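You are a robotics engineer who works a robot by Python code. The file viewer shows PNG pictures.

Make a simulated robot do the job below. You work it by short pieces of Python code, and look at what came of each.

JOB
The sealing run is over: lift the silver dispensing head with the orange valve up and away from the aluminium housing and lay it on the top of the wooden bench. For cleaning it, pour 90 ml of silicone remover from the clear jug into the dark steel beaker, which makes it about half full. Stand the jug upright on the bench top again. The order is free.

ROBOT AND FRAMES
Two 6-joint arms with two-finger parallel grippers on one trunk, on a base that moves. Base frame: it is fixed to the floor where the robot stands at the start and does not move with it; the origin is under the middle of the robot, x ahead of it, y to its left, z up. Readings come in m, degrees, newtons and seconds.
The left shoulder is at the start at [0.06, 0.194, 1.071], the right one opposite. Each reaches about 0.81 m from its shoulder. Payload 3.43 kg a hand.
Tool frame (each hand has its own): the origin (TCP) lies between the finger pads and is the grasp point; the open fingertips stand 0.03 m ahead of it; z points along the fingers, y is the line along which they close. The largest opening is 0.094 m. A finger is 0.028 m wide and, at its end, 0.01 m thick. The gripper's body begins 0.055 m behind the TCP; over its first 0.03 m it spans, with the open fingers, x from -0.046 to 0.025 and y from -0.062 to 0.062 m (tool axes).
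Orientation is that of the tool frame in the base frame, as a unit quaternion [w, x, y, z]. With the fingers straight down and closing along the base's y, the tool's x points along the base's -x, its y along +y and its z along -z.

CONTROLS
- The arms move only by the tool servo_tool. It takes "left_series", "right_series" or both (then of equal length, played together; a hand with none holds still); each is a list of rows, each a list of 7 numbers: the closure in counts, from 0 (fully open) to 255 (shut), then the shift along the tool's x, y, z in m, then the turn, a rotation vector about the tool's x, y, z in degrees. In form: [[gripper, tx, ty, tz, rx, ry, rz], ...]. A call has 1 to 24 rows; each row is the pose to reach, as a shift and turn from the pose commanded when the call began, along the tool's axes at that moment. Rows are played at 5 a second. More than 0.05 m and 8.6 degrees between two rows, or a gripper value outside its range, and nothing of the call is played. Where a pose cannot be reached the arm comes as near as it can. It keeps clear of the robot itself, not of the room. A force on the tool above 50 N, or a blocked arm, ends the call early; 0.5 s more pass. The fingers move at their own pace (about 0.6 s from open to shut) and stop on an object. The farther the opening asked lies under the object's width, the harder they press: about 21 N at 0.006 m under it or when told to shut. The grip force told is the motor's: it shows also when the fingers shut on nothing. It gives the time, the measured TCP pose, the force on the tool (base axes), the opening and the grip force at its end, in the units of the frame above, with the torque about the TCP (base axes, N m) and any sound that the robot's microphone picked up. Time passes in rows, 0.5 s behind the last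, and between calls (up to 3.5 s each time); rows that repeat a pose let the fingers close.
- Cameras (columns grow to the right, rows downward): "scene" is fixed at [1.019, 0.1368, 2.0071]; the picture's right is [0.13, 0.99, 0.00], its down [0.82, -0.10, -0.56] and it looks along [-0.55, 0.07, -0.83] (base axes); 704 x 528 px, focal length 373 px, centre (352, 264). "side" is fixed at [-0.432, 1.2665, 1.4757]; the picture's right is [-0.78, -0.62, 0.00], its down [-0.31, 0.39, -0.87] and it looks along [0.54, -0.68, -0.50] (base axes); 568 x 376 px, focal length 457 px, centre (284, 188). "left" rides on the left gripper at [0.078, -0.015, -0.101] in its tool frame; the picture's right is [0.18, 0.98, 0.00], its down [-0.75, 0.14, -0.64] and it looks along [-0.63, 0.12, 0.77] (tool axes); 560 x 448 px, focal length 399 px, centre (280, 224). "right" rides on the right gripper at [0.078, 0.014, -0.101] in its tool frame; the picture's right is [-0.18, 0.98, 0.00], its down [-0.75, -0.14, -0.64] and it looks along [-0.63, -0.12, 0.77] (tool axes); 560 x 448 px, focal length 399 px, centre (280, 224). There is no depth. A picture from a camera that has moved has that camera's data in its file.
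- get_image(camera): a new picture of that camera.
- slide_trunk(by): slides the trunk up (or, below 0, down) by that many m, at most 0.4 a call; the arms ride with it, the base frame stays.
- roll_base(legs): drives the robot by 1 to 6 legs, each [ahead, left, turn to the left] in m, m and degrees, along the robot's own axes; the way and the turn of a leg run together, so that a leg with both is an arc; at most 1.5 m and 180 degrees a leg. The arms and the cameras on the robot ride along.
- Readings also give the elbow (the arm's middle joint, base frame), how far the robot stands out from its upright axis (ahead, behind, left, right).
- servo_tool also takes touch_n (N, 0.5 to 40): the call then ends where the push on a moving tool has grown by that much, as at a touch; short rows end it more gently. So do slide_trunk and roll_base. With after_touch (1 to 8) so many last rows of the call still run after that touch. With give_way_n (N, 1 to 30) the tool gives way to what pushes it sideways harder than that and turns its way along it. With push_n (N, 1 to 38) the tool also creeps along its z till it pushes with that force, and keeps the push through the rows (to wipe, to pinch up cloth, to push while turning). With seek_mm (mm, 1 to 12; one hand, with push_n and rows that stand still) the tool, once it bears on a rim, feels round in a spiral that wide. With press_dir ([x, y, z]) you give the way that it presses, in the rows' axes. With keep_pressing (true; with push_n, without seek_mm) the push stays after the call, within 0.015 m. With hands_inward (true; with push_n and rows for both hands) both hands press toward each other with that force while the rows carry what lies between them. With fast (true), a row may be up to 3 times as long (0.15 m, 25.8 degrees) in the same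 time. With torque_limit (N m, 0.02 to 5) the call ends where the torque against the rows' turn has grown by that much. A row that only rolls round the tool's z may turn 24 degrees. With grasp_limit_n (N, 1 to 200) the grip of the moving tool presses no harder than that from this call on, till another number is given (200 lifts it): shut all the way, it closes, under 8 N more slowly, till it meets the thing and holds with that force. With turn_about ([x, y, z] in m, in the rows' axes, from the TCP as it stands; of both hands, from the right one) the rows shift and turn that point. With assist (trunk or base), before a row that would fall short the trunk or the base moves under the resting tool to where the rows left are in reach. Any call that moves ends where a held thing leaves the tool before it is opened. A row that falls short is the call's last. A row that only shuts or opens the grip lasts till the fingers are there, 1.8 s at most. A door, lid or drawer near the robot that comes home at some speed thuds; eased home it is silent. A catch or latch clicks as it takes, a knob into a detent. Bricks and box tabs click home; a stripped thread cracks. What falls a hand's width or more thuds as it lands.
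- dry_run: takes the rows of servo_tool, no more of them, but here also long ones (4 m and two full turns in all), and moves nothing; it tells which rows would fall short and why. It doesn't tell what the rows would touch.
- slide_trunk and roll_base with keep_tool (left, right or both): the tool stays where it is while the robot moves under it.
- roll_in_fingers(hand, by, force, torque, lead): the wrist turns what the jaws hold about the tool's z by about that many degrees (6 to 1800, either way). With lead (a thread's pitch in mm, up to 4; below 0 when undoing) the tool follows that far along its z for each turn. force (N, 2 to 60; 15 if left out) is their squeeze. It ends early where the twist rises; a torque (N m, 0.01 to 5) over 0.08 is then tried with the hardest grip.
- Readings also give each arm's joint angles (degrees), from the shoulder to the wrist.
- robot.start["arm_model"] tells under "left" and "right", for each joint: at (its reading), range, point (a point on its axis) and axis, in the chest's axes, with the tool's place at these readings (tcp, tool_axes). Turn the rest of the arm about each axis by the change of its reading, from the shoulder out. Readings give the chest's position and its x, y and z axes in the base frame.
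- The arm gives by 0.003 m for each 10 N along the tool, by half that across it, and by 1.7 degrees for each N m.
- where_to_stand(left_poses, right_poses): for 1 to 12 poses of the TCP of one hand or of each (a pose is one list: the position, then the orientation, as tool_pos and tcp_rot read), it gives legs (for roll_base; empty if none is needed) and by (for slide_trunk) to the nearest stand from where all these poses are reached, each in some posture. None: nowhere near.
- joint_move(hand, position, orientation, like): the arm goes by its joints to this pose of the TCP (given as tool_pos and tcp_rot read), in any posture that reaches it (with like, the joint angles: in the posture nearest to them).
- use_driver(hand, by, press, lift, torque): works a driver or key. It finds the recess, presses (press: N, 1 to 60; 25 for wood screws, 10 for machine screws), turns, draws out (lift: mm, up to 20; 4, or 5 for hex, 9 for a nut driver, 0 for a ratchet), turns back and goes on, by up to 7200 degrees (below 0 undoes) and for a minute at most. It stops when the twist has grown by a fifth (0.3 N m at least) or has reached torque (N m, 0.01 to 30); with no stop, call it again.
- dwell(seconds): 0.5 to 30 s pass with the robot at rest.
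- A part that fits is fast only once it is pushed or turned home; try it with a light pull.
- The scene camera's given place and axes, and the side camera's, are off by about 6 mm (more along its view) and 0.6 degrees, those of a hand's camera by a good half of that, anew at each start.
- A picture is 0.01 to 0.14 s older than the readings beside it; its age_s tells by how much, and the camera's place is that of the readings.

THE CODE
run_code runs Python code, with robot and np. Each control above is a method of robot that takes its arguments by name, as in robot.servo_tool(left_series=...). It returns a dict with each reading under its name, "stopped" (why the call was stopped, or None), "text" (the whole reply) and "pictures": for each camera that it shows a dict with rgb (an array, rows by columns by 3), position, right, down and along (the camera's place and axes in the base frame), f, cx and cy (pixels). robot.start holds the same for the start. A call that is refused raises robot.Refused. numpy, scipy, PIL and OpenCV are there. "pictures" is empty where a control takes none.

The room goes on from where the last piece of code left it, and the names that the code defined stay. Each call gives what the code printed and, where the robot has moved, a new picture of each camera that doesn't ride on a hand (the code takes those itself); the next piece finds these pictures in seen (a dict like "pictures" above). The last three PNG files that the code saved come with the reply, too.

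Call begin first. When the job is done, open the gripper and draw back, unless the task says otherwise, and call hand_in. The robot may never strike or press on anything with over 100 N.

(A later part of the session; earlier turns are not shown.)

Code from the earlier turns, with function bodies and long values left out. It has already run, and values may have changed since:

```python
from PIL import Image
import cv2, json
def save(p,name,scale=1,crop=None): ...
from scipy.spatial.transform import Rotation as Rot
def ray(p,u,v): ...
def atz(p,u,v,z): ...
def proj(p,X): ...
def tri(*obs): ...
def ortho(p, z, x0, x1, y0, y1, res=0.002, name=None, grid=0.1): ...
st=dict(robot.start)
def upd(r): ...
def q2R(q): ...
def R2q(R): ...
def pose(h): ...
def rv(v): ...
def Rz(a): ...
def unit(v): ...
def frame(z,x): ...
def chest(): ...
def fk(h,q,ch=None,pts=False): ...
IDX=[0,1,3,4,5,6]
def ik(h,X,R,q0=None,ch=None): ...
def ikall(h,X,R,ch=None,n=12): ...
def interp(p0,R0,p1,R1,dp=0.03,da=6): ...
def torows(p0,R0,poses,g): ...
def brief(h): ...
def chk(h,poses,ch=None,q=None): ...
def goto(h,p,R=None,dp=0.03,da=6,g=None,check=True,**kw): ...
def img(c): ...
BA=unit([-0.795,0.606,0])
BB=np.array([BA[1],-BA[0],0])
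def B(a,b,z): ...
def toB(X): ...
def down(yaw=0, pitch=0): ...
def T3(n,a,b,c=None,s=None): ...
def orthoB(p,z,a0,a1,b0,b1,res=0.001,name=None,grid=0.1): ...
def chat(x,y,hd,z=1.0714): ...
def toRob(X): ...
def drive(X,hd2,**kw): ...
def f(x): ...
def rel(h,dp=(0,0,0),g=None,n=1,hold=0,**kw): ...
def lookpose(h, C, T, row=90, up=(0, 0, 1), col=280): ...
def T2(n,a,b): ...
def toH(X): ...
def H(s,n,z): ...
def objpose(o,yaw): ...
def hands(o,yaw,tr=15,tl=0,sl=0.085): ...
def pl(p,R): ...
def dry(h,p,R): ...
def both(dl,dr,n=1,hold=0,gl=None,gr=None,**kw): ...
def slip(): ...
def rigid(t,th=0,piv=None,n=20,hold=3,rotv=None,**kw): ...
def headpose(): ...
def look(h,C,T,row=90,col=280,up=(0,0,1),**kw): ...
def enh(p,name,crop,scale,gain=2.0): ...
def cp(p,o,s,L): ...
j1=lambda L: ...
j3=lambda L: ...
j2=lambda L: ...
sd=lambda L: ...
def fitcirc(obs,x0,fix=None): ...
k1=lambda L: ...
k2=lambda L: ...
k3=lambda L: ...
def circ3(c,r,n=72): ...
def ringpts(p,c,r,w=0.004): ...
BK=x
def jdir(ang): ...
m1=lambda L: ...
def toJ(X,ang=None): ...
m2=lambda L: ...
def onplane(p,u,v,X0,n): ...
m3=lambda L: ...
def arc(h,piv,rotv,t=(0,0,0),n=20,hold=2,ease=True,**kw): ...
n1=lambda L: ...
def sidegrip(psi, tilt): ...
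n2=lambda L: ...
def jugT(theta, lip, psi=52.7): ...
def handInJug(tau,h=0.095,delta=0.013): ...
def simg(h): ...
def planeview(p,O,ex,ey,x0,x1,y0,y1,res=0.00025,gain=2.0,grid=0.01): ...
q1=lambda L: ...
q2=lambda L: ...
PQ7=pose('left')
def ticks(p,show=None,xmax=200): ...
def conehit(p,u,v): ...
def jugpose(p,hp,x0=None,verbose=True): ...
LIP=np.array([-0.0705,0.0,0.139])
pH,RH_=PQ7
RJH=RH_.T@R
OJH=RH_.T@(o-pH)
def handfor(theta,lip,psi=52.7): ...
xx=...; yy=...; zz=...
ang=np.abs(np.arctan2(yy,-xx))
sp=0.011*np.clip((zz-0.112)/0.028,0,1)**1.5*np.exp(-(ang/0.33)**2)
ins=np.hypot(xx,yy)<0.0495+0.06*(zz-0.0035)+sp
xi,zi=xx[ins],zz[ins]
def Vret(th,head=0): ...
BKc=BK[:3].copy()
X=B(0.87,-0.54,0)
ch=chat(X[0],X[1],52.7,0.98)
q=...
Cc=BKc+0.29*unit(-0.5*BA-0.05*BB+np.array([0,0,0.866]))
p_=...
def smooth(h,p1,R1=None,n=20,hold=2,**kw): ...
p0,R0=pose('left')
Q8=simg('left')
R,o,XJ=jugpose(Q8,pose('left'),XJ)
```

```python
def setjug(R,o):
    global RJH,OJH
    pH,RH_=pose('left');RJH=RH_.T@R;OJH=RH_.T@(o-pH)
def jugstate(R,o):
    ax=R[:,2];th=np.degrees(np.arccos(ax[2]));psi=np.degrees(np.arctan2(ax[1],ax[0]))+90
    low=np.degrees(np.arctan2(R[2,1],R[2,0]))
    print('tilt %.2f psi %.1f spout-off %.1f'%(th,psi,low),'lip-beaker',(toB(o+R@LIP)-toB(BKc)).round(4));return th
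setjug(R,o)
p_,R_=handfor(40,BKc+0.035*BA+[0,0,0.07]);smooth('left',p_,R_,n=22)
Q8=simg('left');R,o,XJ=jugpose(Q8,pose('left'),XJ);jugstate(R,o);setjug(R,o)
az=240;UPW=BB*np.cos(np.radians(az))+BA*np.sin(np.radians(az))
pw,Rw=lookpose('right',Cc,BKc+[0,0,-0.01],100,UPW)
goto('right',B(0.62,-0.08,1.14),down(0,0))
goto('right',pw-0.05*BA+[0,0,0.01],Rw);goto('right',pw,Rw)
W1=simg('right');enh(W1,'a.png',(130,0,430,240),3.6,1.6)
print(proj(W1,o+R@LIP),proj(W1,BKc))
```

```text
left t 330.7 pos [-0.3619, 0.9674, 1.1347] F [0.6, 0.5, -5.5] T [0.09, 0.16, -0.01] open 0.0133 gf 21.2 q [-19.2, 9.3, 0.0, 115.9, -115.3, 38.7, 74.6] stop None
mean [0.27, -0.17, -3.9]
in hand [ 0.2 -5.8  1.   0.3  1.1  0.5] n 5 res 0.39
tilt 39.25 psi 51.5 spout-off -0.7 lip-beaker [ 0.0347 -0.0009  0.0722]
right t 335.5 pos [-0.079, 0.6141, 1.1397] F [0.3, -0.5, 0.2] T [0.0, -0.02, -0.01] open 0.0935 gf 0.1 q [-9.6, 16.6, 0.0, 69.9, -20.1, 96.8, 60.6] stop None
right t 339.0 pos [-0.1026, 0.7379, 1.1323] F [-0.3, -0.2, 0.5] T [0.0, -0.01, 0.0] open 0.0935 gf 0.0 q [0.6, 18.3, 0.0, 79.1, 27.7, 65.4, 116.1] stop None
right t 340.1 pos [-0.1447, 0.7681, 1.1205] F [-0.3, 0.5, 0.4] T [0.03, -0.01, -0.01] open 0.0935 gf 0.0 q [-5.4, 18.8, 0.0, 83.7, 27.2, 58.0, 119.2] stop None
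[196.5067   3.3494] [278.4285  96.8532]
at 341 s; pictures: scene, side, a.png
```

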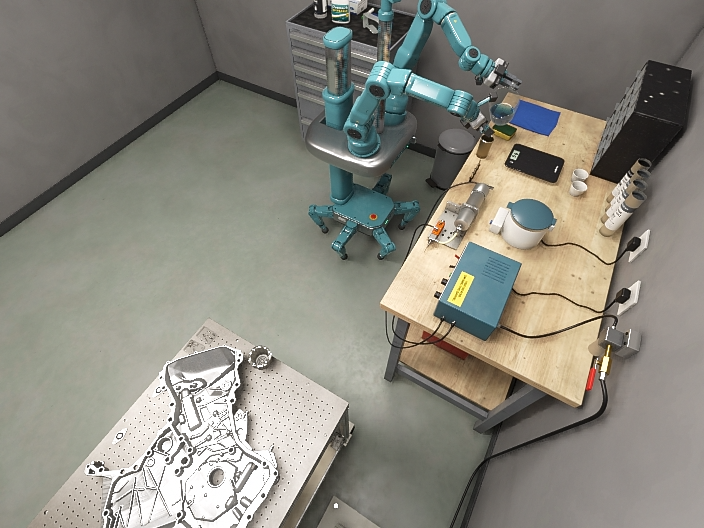

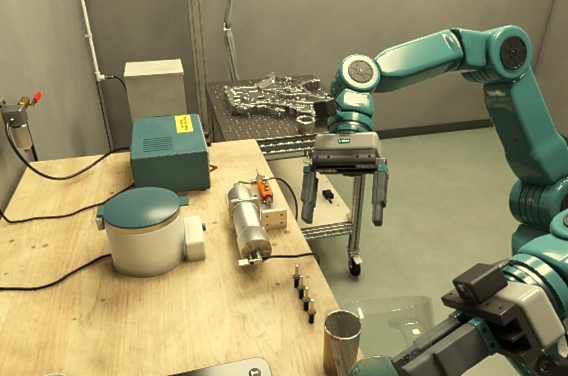

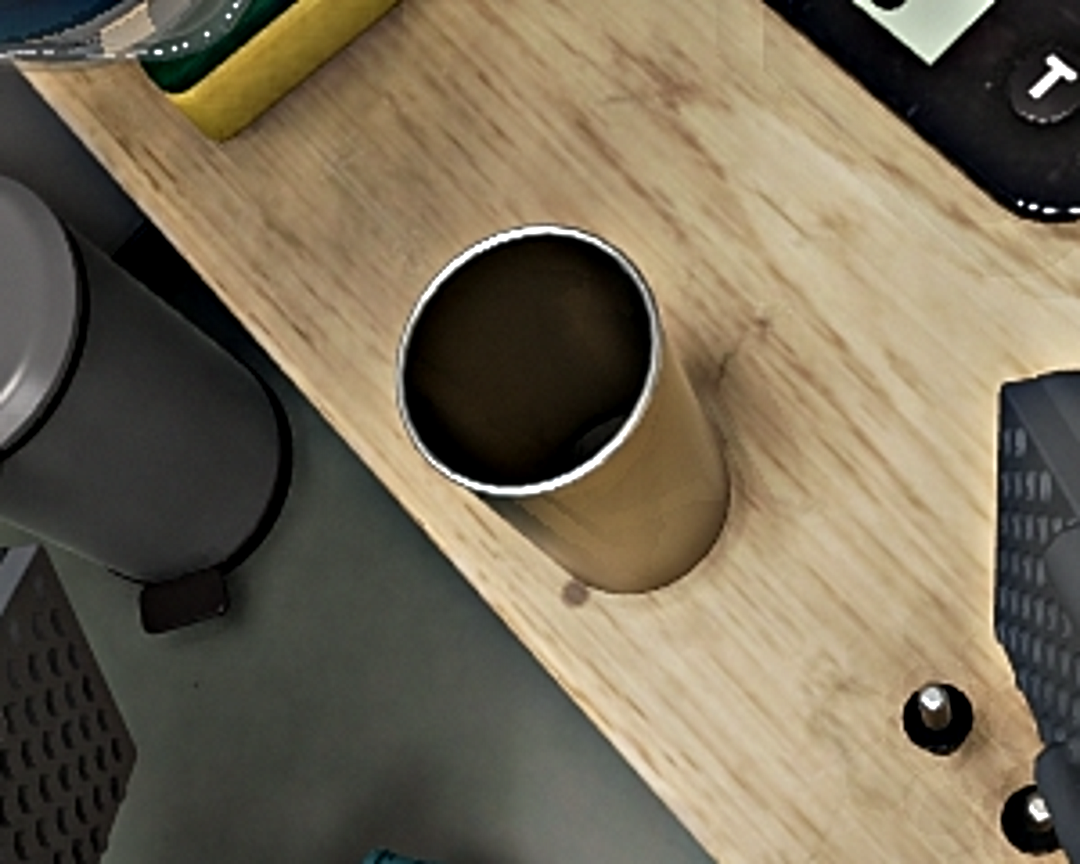

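```python
pw,Rw=lookpose('right',Cc,BKc+[0,0,-0.01],175,UPW)
goto('right',pw,Rw)
p_,R_=handfor(52,BKc+0.012*BA+[0,0,0.035]);smooth('left',p_,R_,n=20)
Q8=simg('left');R,o,XJ=jugpose(Q8,pose('left'),XJ);jugstate(R,o);setjug(R,o)
W1=simg('right')
def mark(p,name,crop,scale,pts,gain=1.6):
    enh(p,name,crop,scale,gain);im=np.array(Image.open(name))
    for X in pts:
        u=(proj(p,X)-crop[:2])*scale;cv2.circle(im,(int(u[0]),int(u[1])),3,(255,0,255),-1)
    Image.fromarray(im).save(name)
mark(W1,'a.png',(100,0,400,260),3.6,[o+R@LIP,BKc])
save(img('side'),'b.png',6,(280,250,460,376))
```

```text
right t 341.5 pos [-0.1448, 0.7897, 1.1267] F [-0.1, -0.7, -0.1] T [0.01, 0.02, 0.0] open 0.0935 gf 0.1 q [-5.1, 18.2, 0.0, 88.7, 38.5, 48.2, 111.1] stop None
left t 346.0 pos [-0.3282, 0.9408, 1.1305] F [0.1, 0.5, -4.1] T [0.04, 0.08, 0.02] open 0.0133 gf 21.2 q [-26.6, 15.1, 0.0, 115.0, -113.9, 50.7, 66.5] stop None
mean [0.04, 0.09, -3.95]
in hand [ 0.2 -5.9  1.5  0.6  1.9 -0.1] n 5 res 0.51
tilt 52.26 psi 52.4 spout-off -0.3 lip-beaker [ 0.0124 -0.0013  0.0347]
at 348 s; pictures: scene, side, a.png, b.png
```

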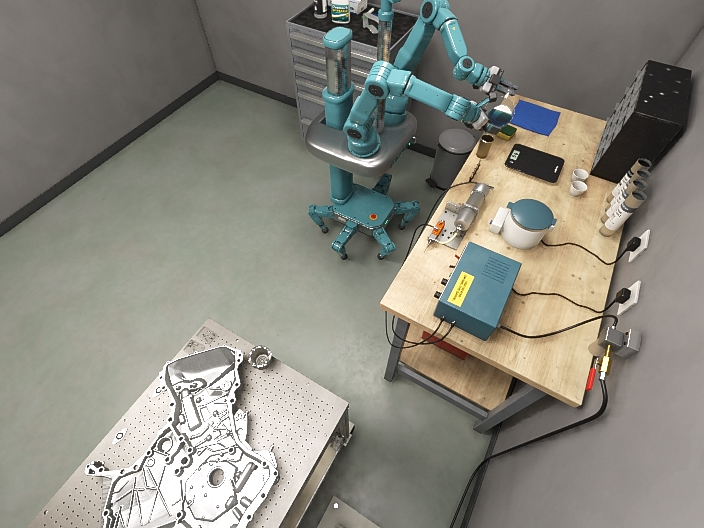

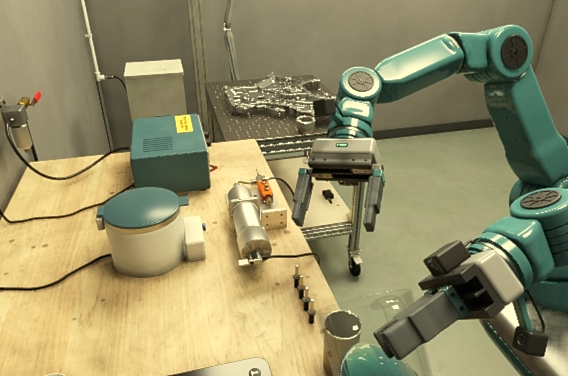

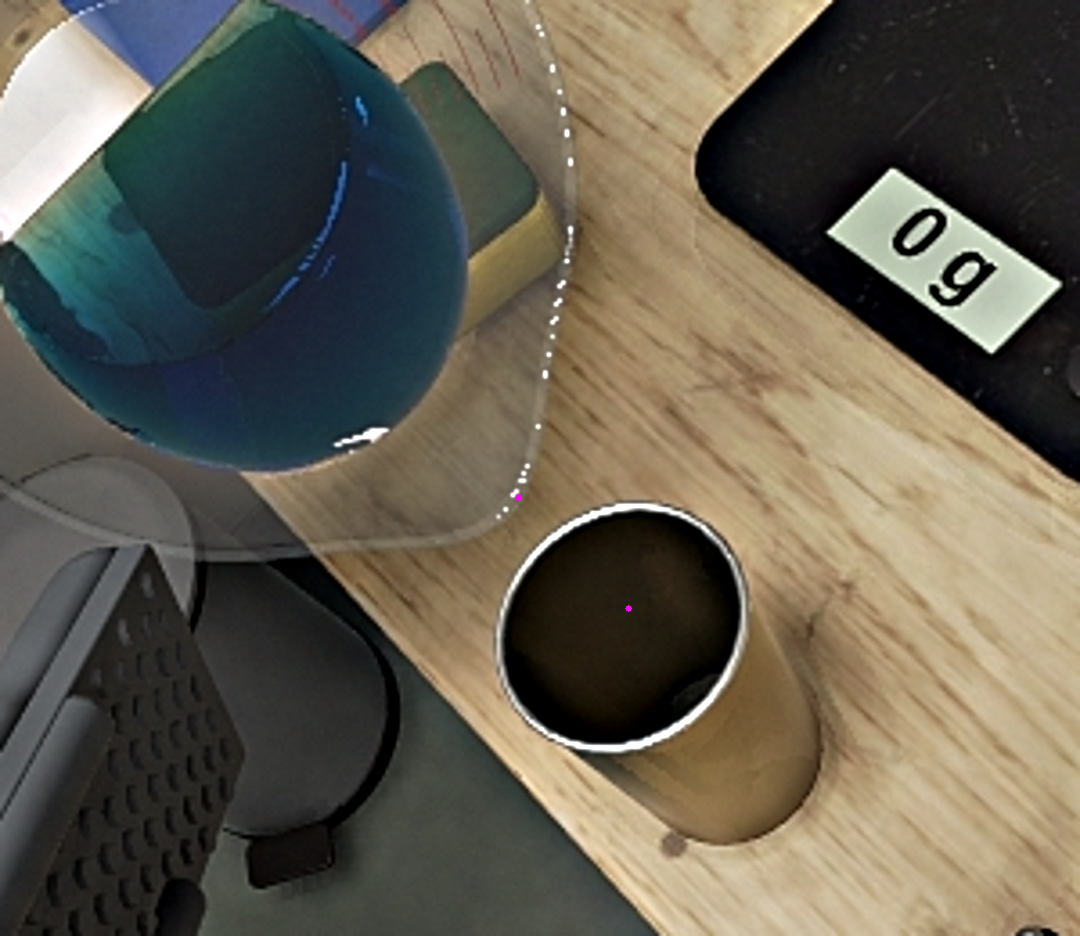

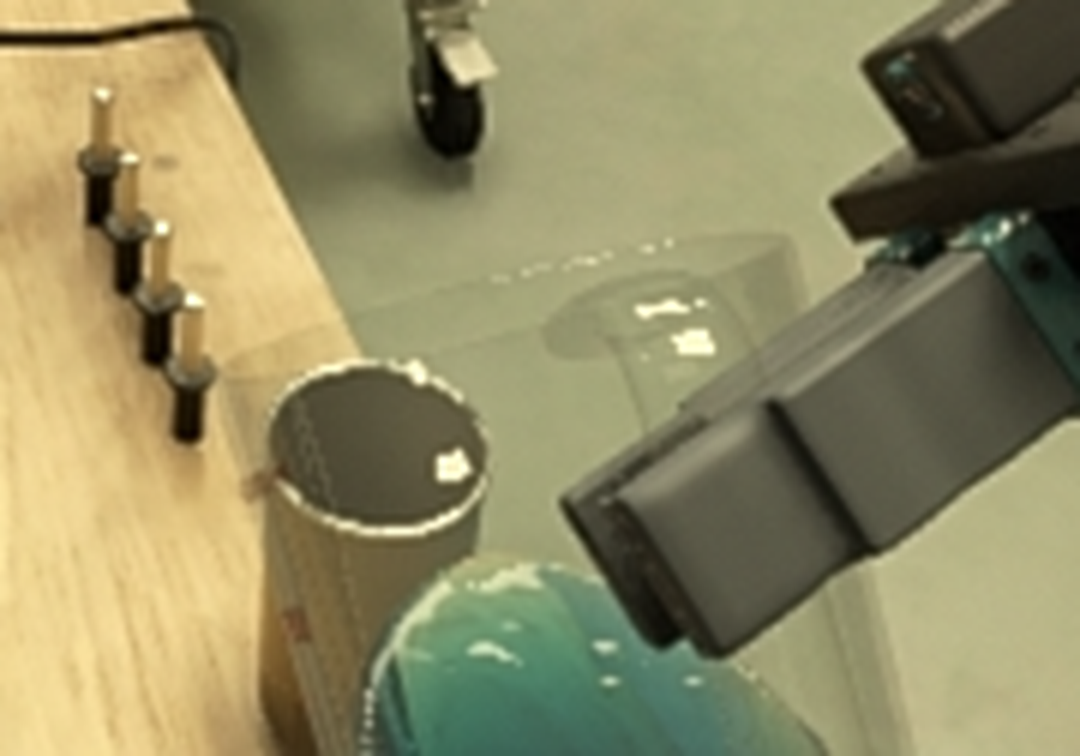

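```python
C2=BKc+np.array([0,0,0.13])-0.24*BA-0.02*BB
p2,R2=lookpose('right',C2,BKc+[0,0,0.02],190,UPW+np.array([0,0,-0.5]));print(toB(p2),toB(p2-0.205*R2[:,2]),toB(p2+0.03*R2[:,2]))
r=goto('right',p2,R2)
W2=simg('right');mark(W2,'a.png',(120,40,420,300),3.6,[o+R@LIP,BKc])
```

```text
[0.7434 0.02   1.0635] [ 0.5603 -0.0714  1.0512] [0.7702 0.0333 1.0653]
right t 350.2 pos [-0.1185, 0.7693, 1.0627] F [-0.5, -0.2, 0.1] T [-0.01, -0.01, 0.01] open 0.0935 gf 0.0 q [12.3, 29.5, 0.0, 104.2, 89.9, 69.0, 64.0] stop None
at 351 s; pictures: scene, side, a.png
```

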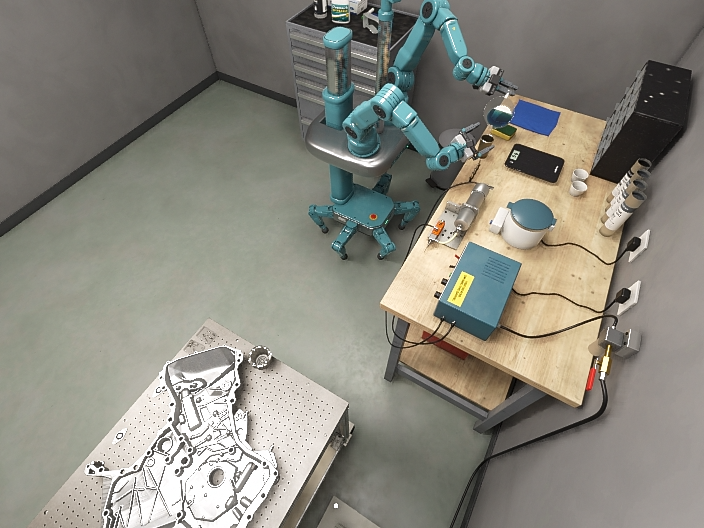

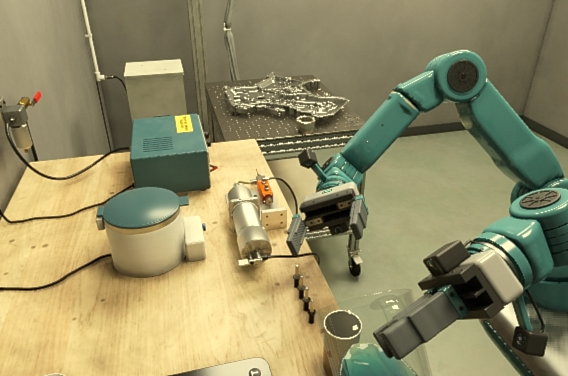

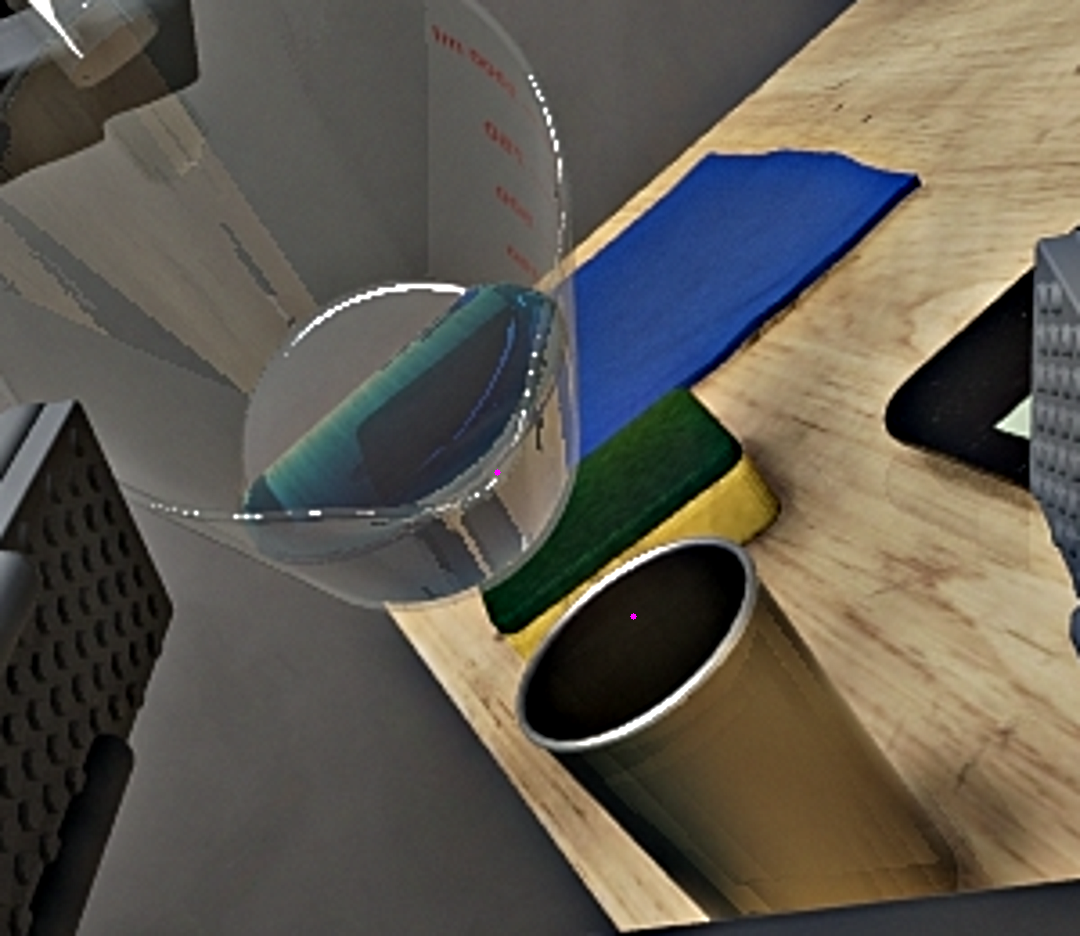

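```python
w1=lambda L:cp(W1,(100,0),3.6,L);w2=lambda L:cp(W2,(120,40),3.6,L)
lipX,e=tri(*w1([(503,521)]),*w2([(478,497)]));print(toB(lipX),e,toB(o+R@LIP))
x,e=fitcirc(w1([(640,506),(500,645),(610,748),(745,605)])+w2([(710,542),(523,705),(580,746),(752,578),(665,708)]),BK);print('rim',toB(x[:3]),x[3],e);BKR=x
print('lip-beaker',toB(lipX)-toB(x[:3]))
goto('right',pw,Rw)
```

```text
[0.8804 0.0283 1.0254] [0.0004, 0.0004] [0.8809 0.0336 1.0262]
rim [0.87   0.0318 0.9869] 0.02624830786561422 0.000392635133131293
lip-beaker [ 0.0104 -0.0035  0.0386]
right t 353.1 pos [-0.1448, 0.79, 1.1276] F [0.1, 0.3, 0.7] T [0.0, 0.01, -0.02] open 0.0935 gf 0.0 q [-4.9, 18.3, 0.0, 88.7, 39.5, 48.3, 110.4] stop None
at 353 s; pictures: scene, side
```

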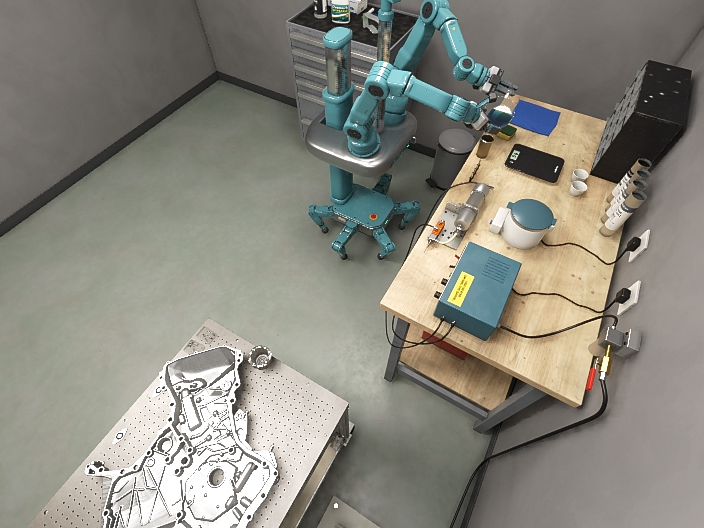

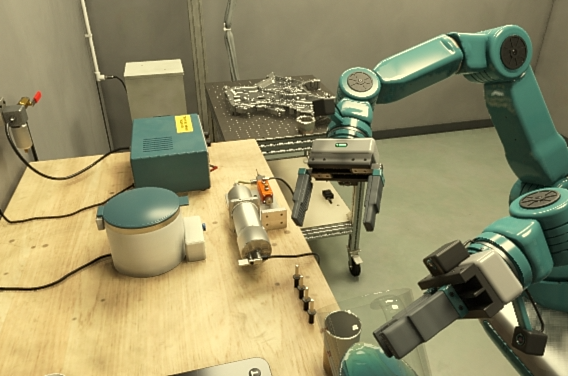

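```python
LIPH=pose('left')[1].T@(lipX-pose('left')[0])
def lipnow(): p,Rr=pose('left');return p+Rr@LIPH
LT=BKR[:3]+0.007*BA+[0,0,0.0175]
arc('left',lipnow(),BB*3.7,LT-lipnow(),n=16,hold=4)
print(toB(lipnow())-toB(BKR[:3]))
r=upd(robot.dwell(seconds=15));FW0=st['left_mean force'];print(FW0,st['right_mean force'])
Q8=img('left');R,o,XJ=jugpose(Q8,pose('left'),XJ);jugstate(R,o);setjug(R,o)
E0=img('right');mark(E0,'a.png',(170,70,350,250),5.5,[lipnow(),BKR[:3]],1.3)
```

```text
left t 358.5 pos [-0.3173, 0.938, 1.1162] F [-0.3, 1.0, -3.2] T [0.05, 0.08, 0.02] open 0.0134 gf 21.3 q [-27.4, 18.3, 0.0, 115.2, -116.4, 53.9, 67.2] stop None
mean [0.09, 0.17, -4.07]
[0.0066 0.0004 0.0164]
[0.01, -0.01, -4.23] [-0.06, -0.1, 0.02]
in hand [ 0.3 -5.7  1.3  0.6  1.8 -0.2] n 5 res 0.61
tilt 55.51 psi 52.3 spout-off -0.4 lip-beaker [0.0081 0.0033 0.0129]
at 374 s; pictures: scene, side, a.png
```

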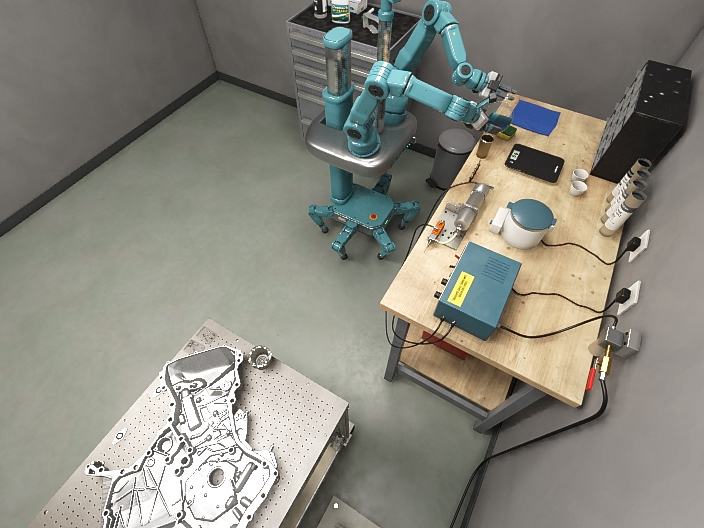

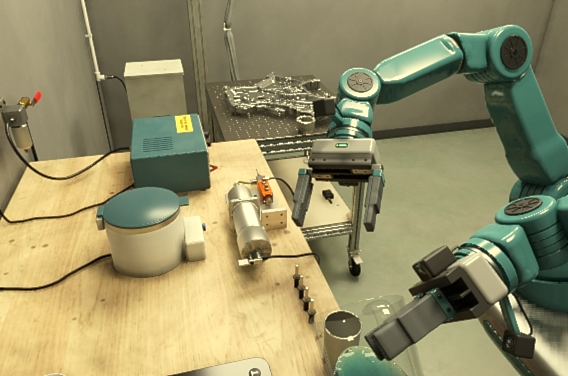

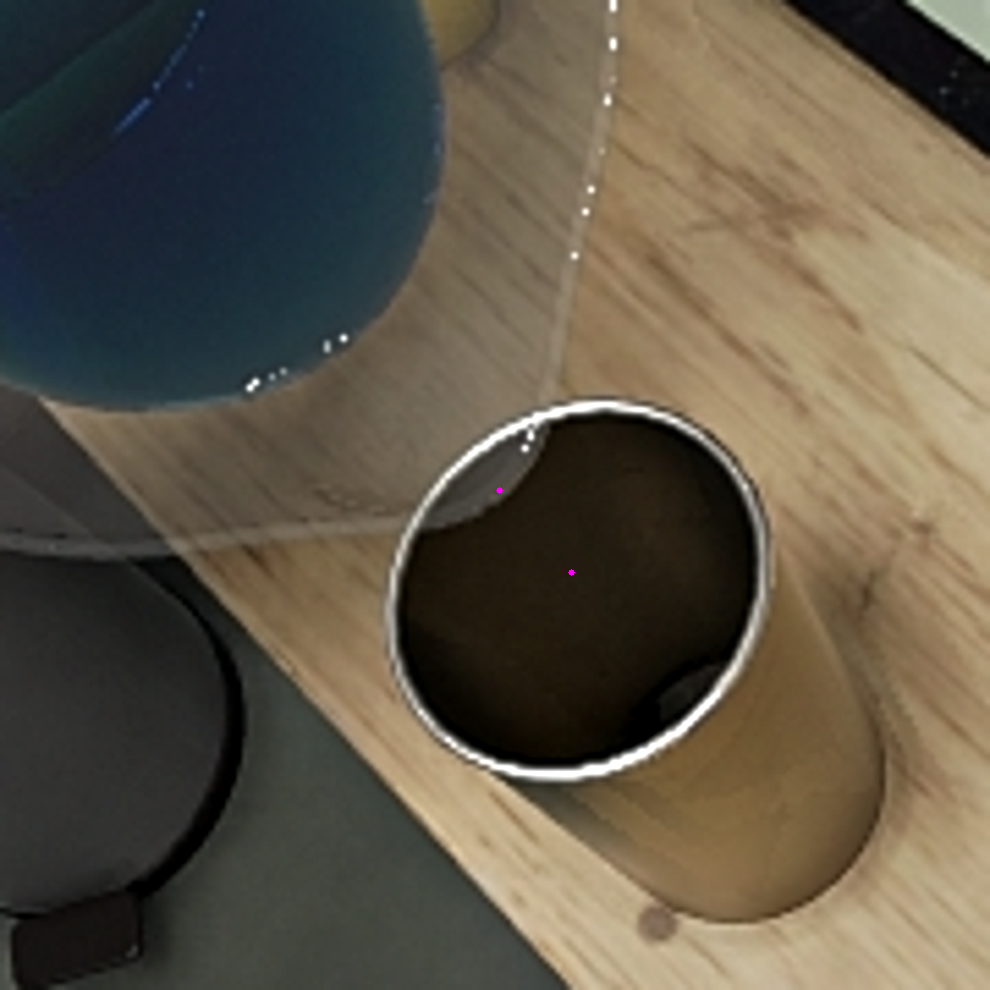

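```python
def tiltnow():
    p,Rr=pose('left');return np.degrees(np.arccos((Rr@RJH)[2,2]))
def step(d,wait=2.0,n=4):
    p0,R0=pose('left');lp=lipnow();t=LT-lp;L=[]
    for k in range(1,n+1):
        Q=rv(BB*d*k/n);L.append((lp+t*k/n+Q@(p0-lp),Q@R0))
    r=upd(robot.servo_tool(left_series=torows(p0,R0,L,255)))
    if r['stopped'] or 'sound' in r['text'] or 'reach' in r['text']: print(r['text'])
    a=img('right')
    r=upd(robot.dwell(seconds=wait))
    if 'sound' in r['text']: print([l for l in r['text'].split('\n') if 'sound' in l])
    b=img('right');print('t',st['time_s'],'tilt %.2f'%tiltnow(),'lip',(toB(lipnow())-toB(BKR[:3])).round(4),'F',st['left_mean force'])
    return a,b
def panel(ps,name='a.png',crop=(190,90,330,230),s=4,gam=0.7):
    ims=[np.array(Image.fromarray((255*(p['rgb']/255.)**gam).astype('u1')).crop(crop).resize(((crop[2]-crop[0])*s,(crop[3]-crop[1])*s),Image.BICUBIC)) for p in ps]
    if len(ims)==4: im=np.vstack([np.hstack(ims[:2]),np.hstack(ims[2:])])
    else: im=np.hstack(ims)
    Image.fromarray(im).save(name)
a,b=step(1.5);c,d=step(1.5);panel([a,b,c,d])
```

```text
t 377.0 tilt 57.36 lip [ 0.0086 -0.0007  0.017 ] F [-0.12, 0.37, -4.2]
t 380.4 tilt 58.43 lip [0.0041 0.0016 0.0193] F [0.1, 0.18, -4.19]
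at 380 s; pictures: scene, side, a.png
```

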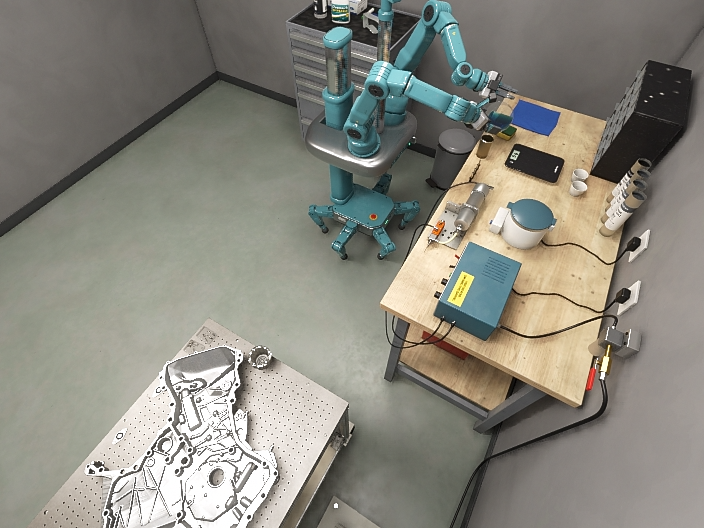

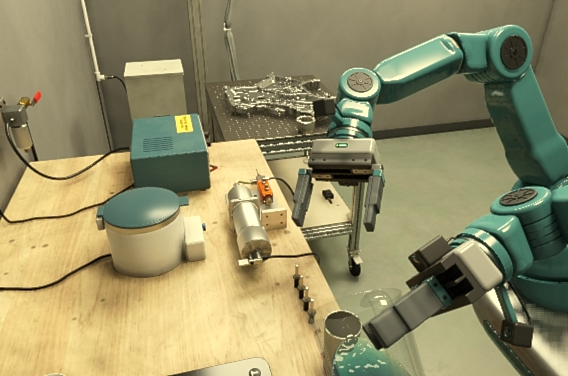

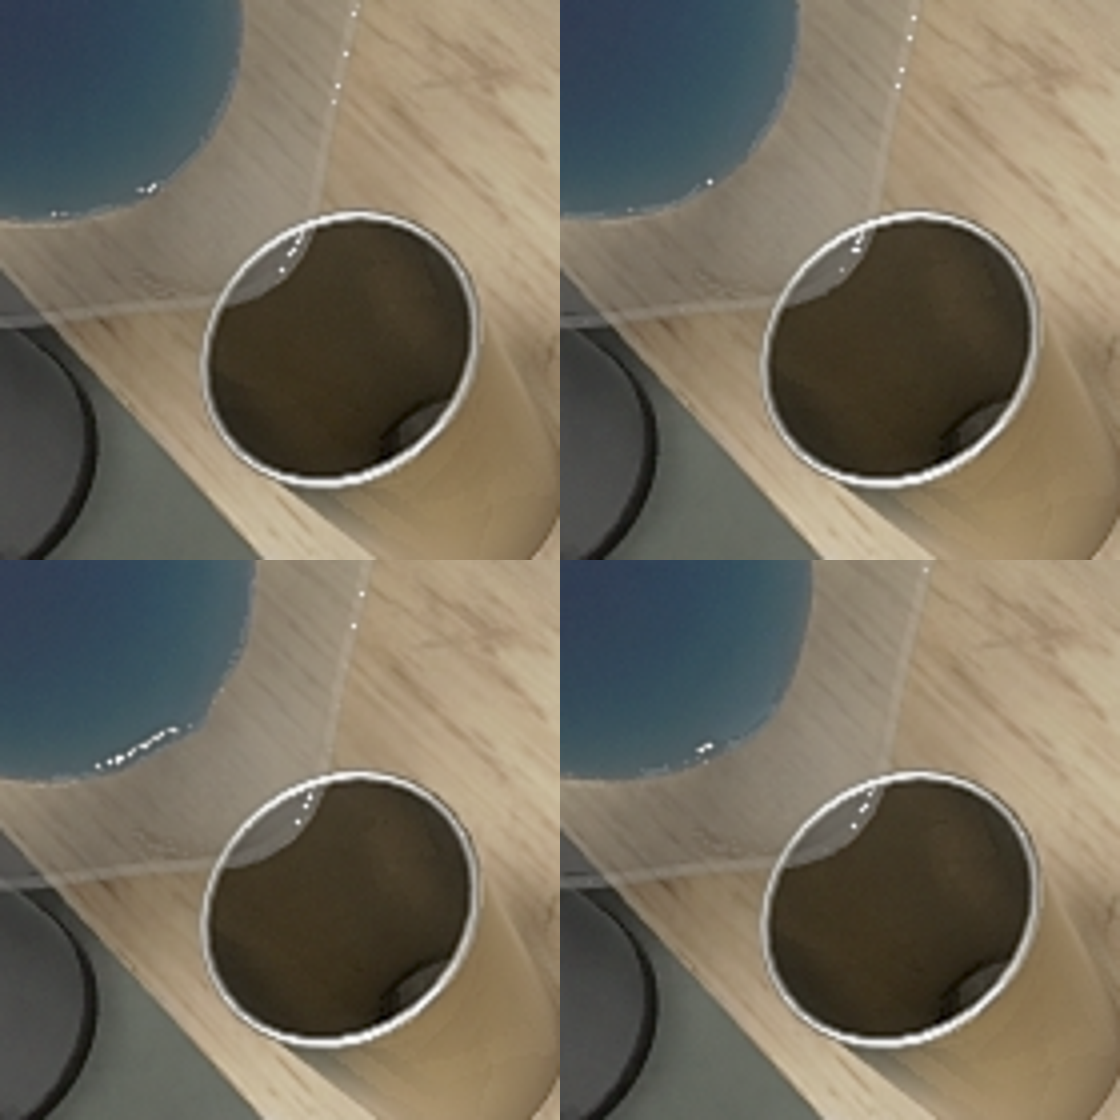

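```python
def step(d,wait=2.0,n=4,gain=0.3):
    p0,R0=pose('left');lp=lipnow();t=(LT-lp)*gain;L=[]
    for k in range(1,n+1):
        Q=rv(BB*d*k/n);L.append((lp+t*k/n+Q@(p0-lp),Q@R0))
    r=upd(robot.servo_tool(left_series=torows(p0,R0,L,255)))
    if r['stopped'] or 'sound' in r['text'] or 'reach' in r['text']: print(r['text'])
    a=img('right')
    r=upd(robot.dwell(seconds=wait))
    if 'sound' in r['text']: print([l for l in r['text'].split('\n') if 'sound' in l])
    b=img('right');print('t',st['time_s'],'tilt %.2f'%tiltnow(),'lip',(toB(lipnow())-toB(BKR[:3])).round(4),'F',st['left_mean force'])
    return a,b
a,b=step(1.0);c,d=step(1.0);panel([a,b,c,d])
```

```text
t 383.9 tilt 59.36 lip [ 0.0062 -0.0004  0.0187] F [-0.16, -0.08, -4.2]
t 387.2 tilt 60.68 lip [0.0068 0.0001 0.018 ] F [-0.1, 0.04, -4.14]
at 387 s; pictures: scene, side, a.png
```

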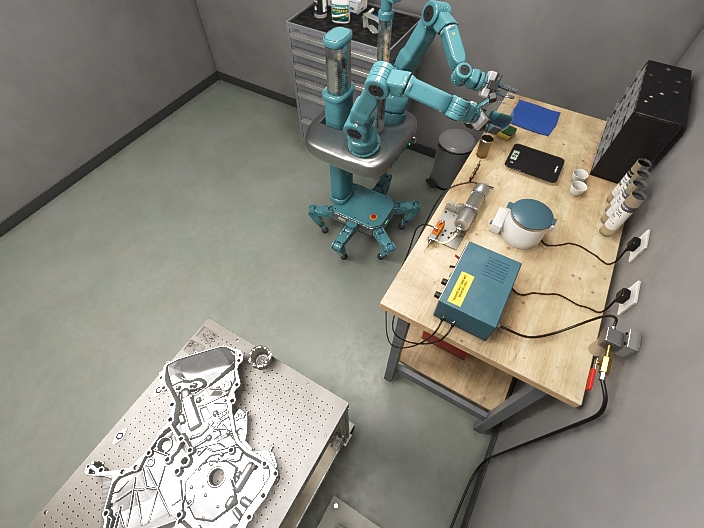

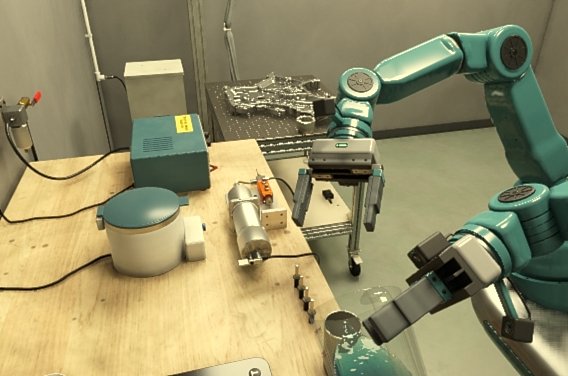

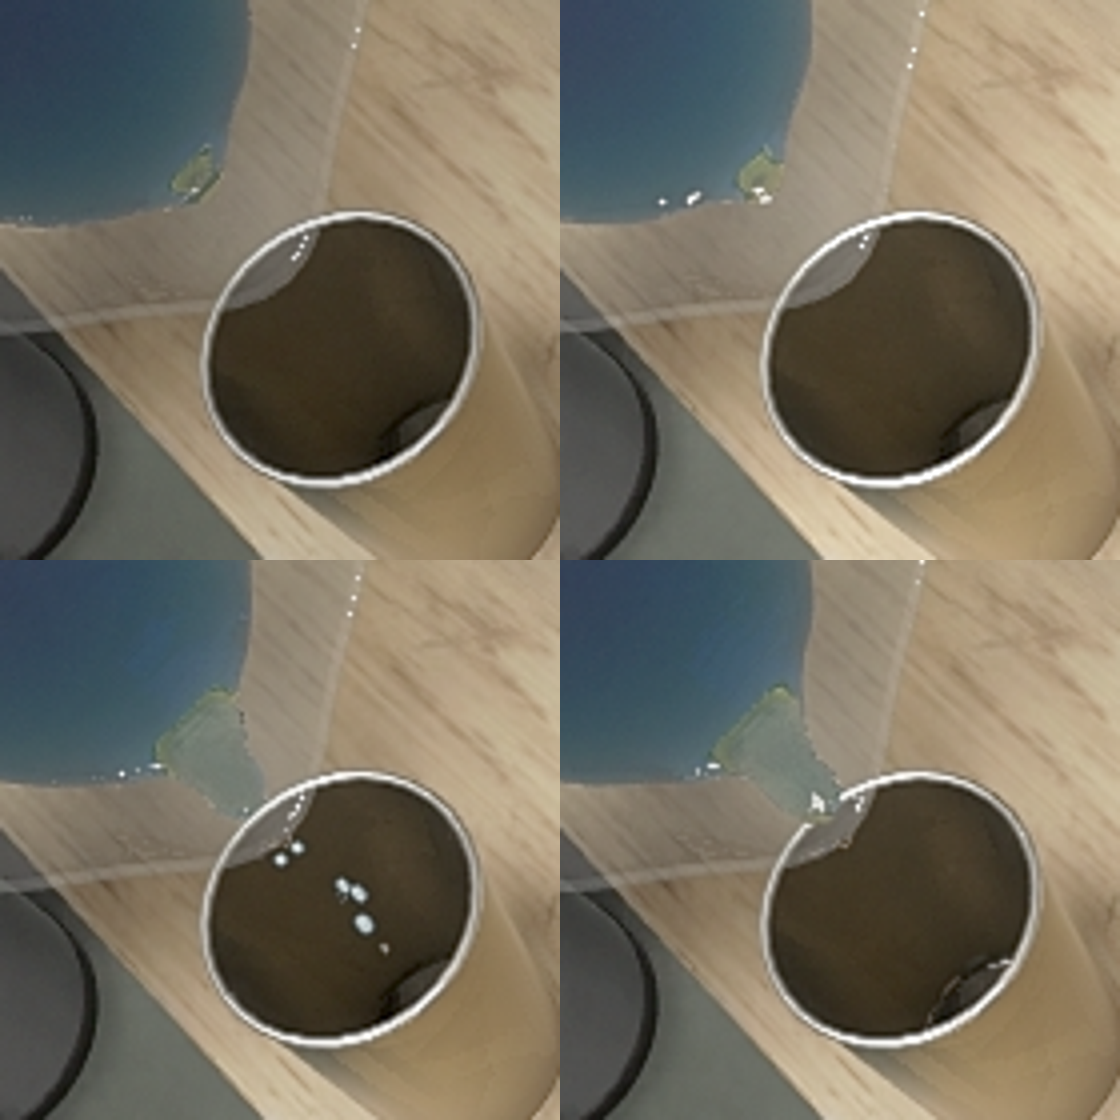

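```python
def rimfit(p,z=None):
    z=BKR[2] if z is None else z
    c=BKR[:3].copy()
    for i in range(2):
        x,e=fitcirc(ringpts(p,c,BKR[3],0.003),[*c,BKR[3]],{2:z});c=x[:3]
    return x
RIM=rimfit(E0);print(toB(RIM[:3]),RIM[3])
def rin(dep): return RIM[3]-0.0012-0.0015*dep/0.087
def unwrap(p,rim=None,d0=0.015,d1=0.1,angs=np.arange(-60,60.1,1.5)):
    rim=RIM if rim is None else rim
    v=rim[:2]-np.array(p['position'])[:2];a0=np.arctan2(v[1],v[0])
    ds=np.arange(d0,d1,0.0005);A,Dd=np.meshgrid(a0+np.radians(angs),ds)
    X=np.stack([rim[0]+rin(Dd)*np.cos(A),rim[1]+rin(Dd)*np.sin(A),rim[2]-Dd],-1)
    d=X-np.array(p['position']);zz=d@np.array(p['along']);u=p['cx']+p['f']*(d@np.array(p['right']))/zz;v=p['cy']+p['f']*(d@np.array(p['down']))/zz
    return ds,cv2.remap(np.ascontiguousarray(p['rgb']),(u-.5).astype('f4'),(v-.5).astype('f4'),cv2.INTER_CUBIC)
def showlevel(ps,name='b.png',rims=None):
    out=[]
    for i,p in enumerate(ps):
        ds,im=unwrap(p,None if rims is None else rims[i]);im=(255*np.clip(im/110.,0,1)**0.7).astype('u1');im=cv2.resize(im,None,fx=4,fy=4,interpolation=cv2.INTER_CUBIC)
        for dd in range(20,100,5):
            y=int(((dd/1000-ds[0])/0.0005+.5)*4);cv2.line(im,(0,y),(8,y),(255,0,0),1);cv2.putText(im,str(dd),(10,y+4),0,0.4,(255,255,0),1)
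        out.append(im)
    Image.fromarray(np.hstack(out)).save(name)
d_old=d
a,b=step(1.2,3);panel([a,b]);showlevel([E0,d_old,b])
```

```text
[0.8683 0.0306 0.9869] 0.02621862368106076
t 391.4 tilt 61.63 lip [ 0.0057 -0.0001  0.0175] F [0.0, 0.05, -4.02]
at 392 s; pictures: scene, side, a.png, b.png
```

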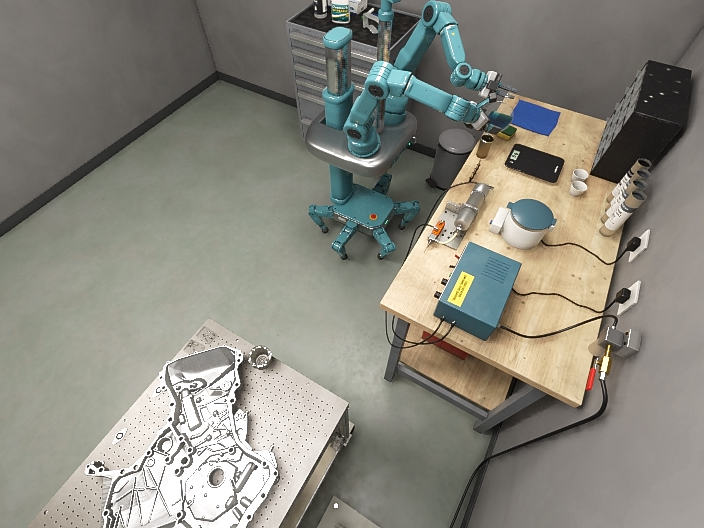

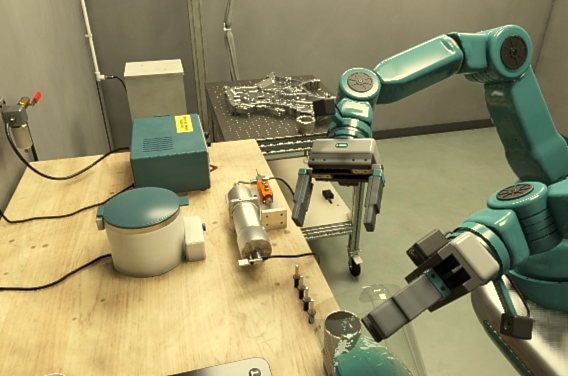

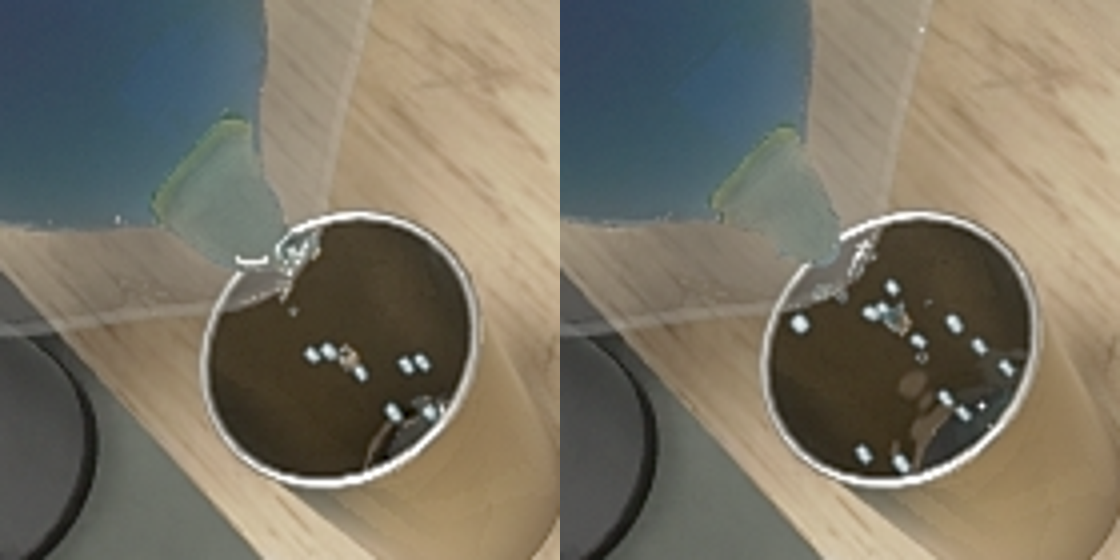

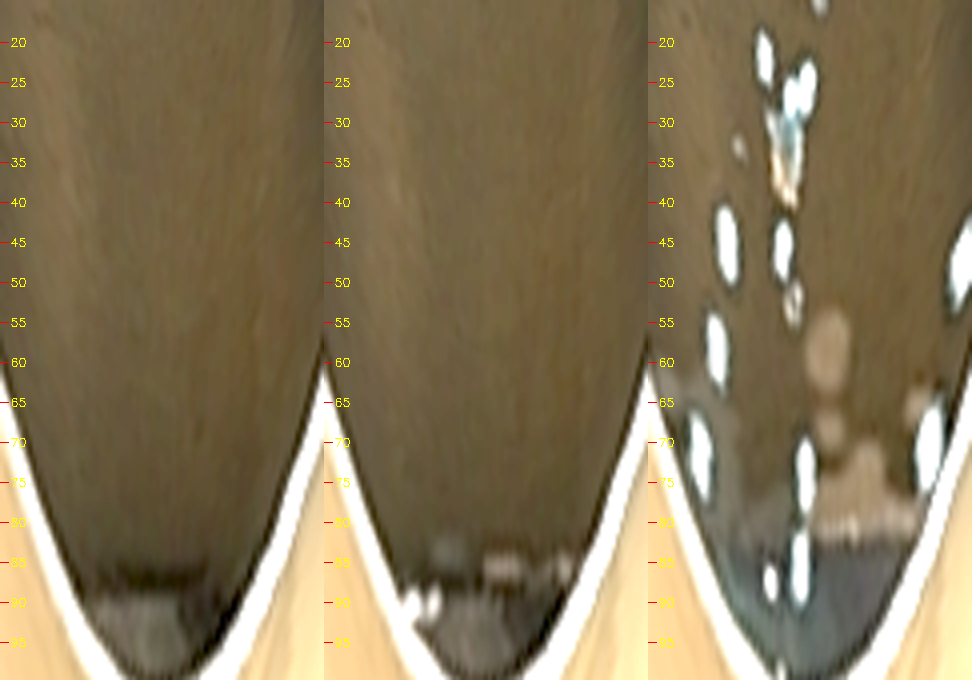

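```python
a,b=step(1.0,3);c,d=step(0.8,3);panel([a,b,c,d],crop=(170,70,370,270),s=3);showlevel([b,c,d])
```

```text
t 399.9 tilt 62.82 lip [ 0.0062 -0.0014  0.0176] F [-0.08, -0.25, -4.03]
t 404.4 tilt 63.68 lip [ 0.0081 -0.0013  0.0179] F [0.03, 0.08, -3.89]
at 405 s; pictures: scene, side, a.png, b.png
```

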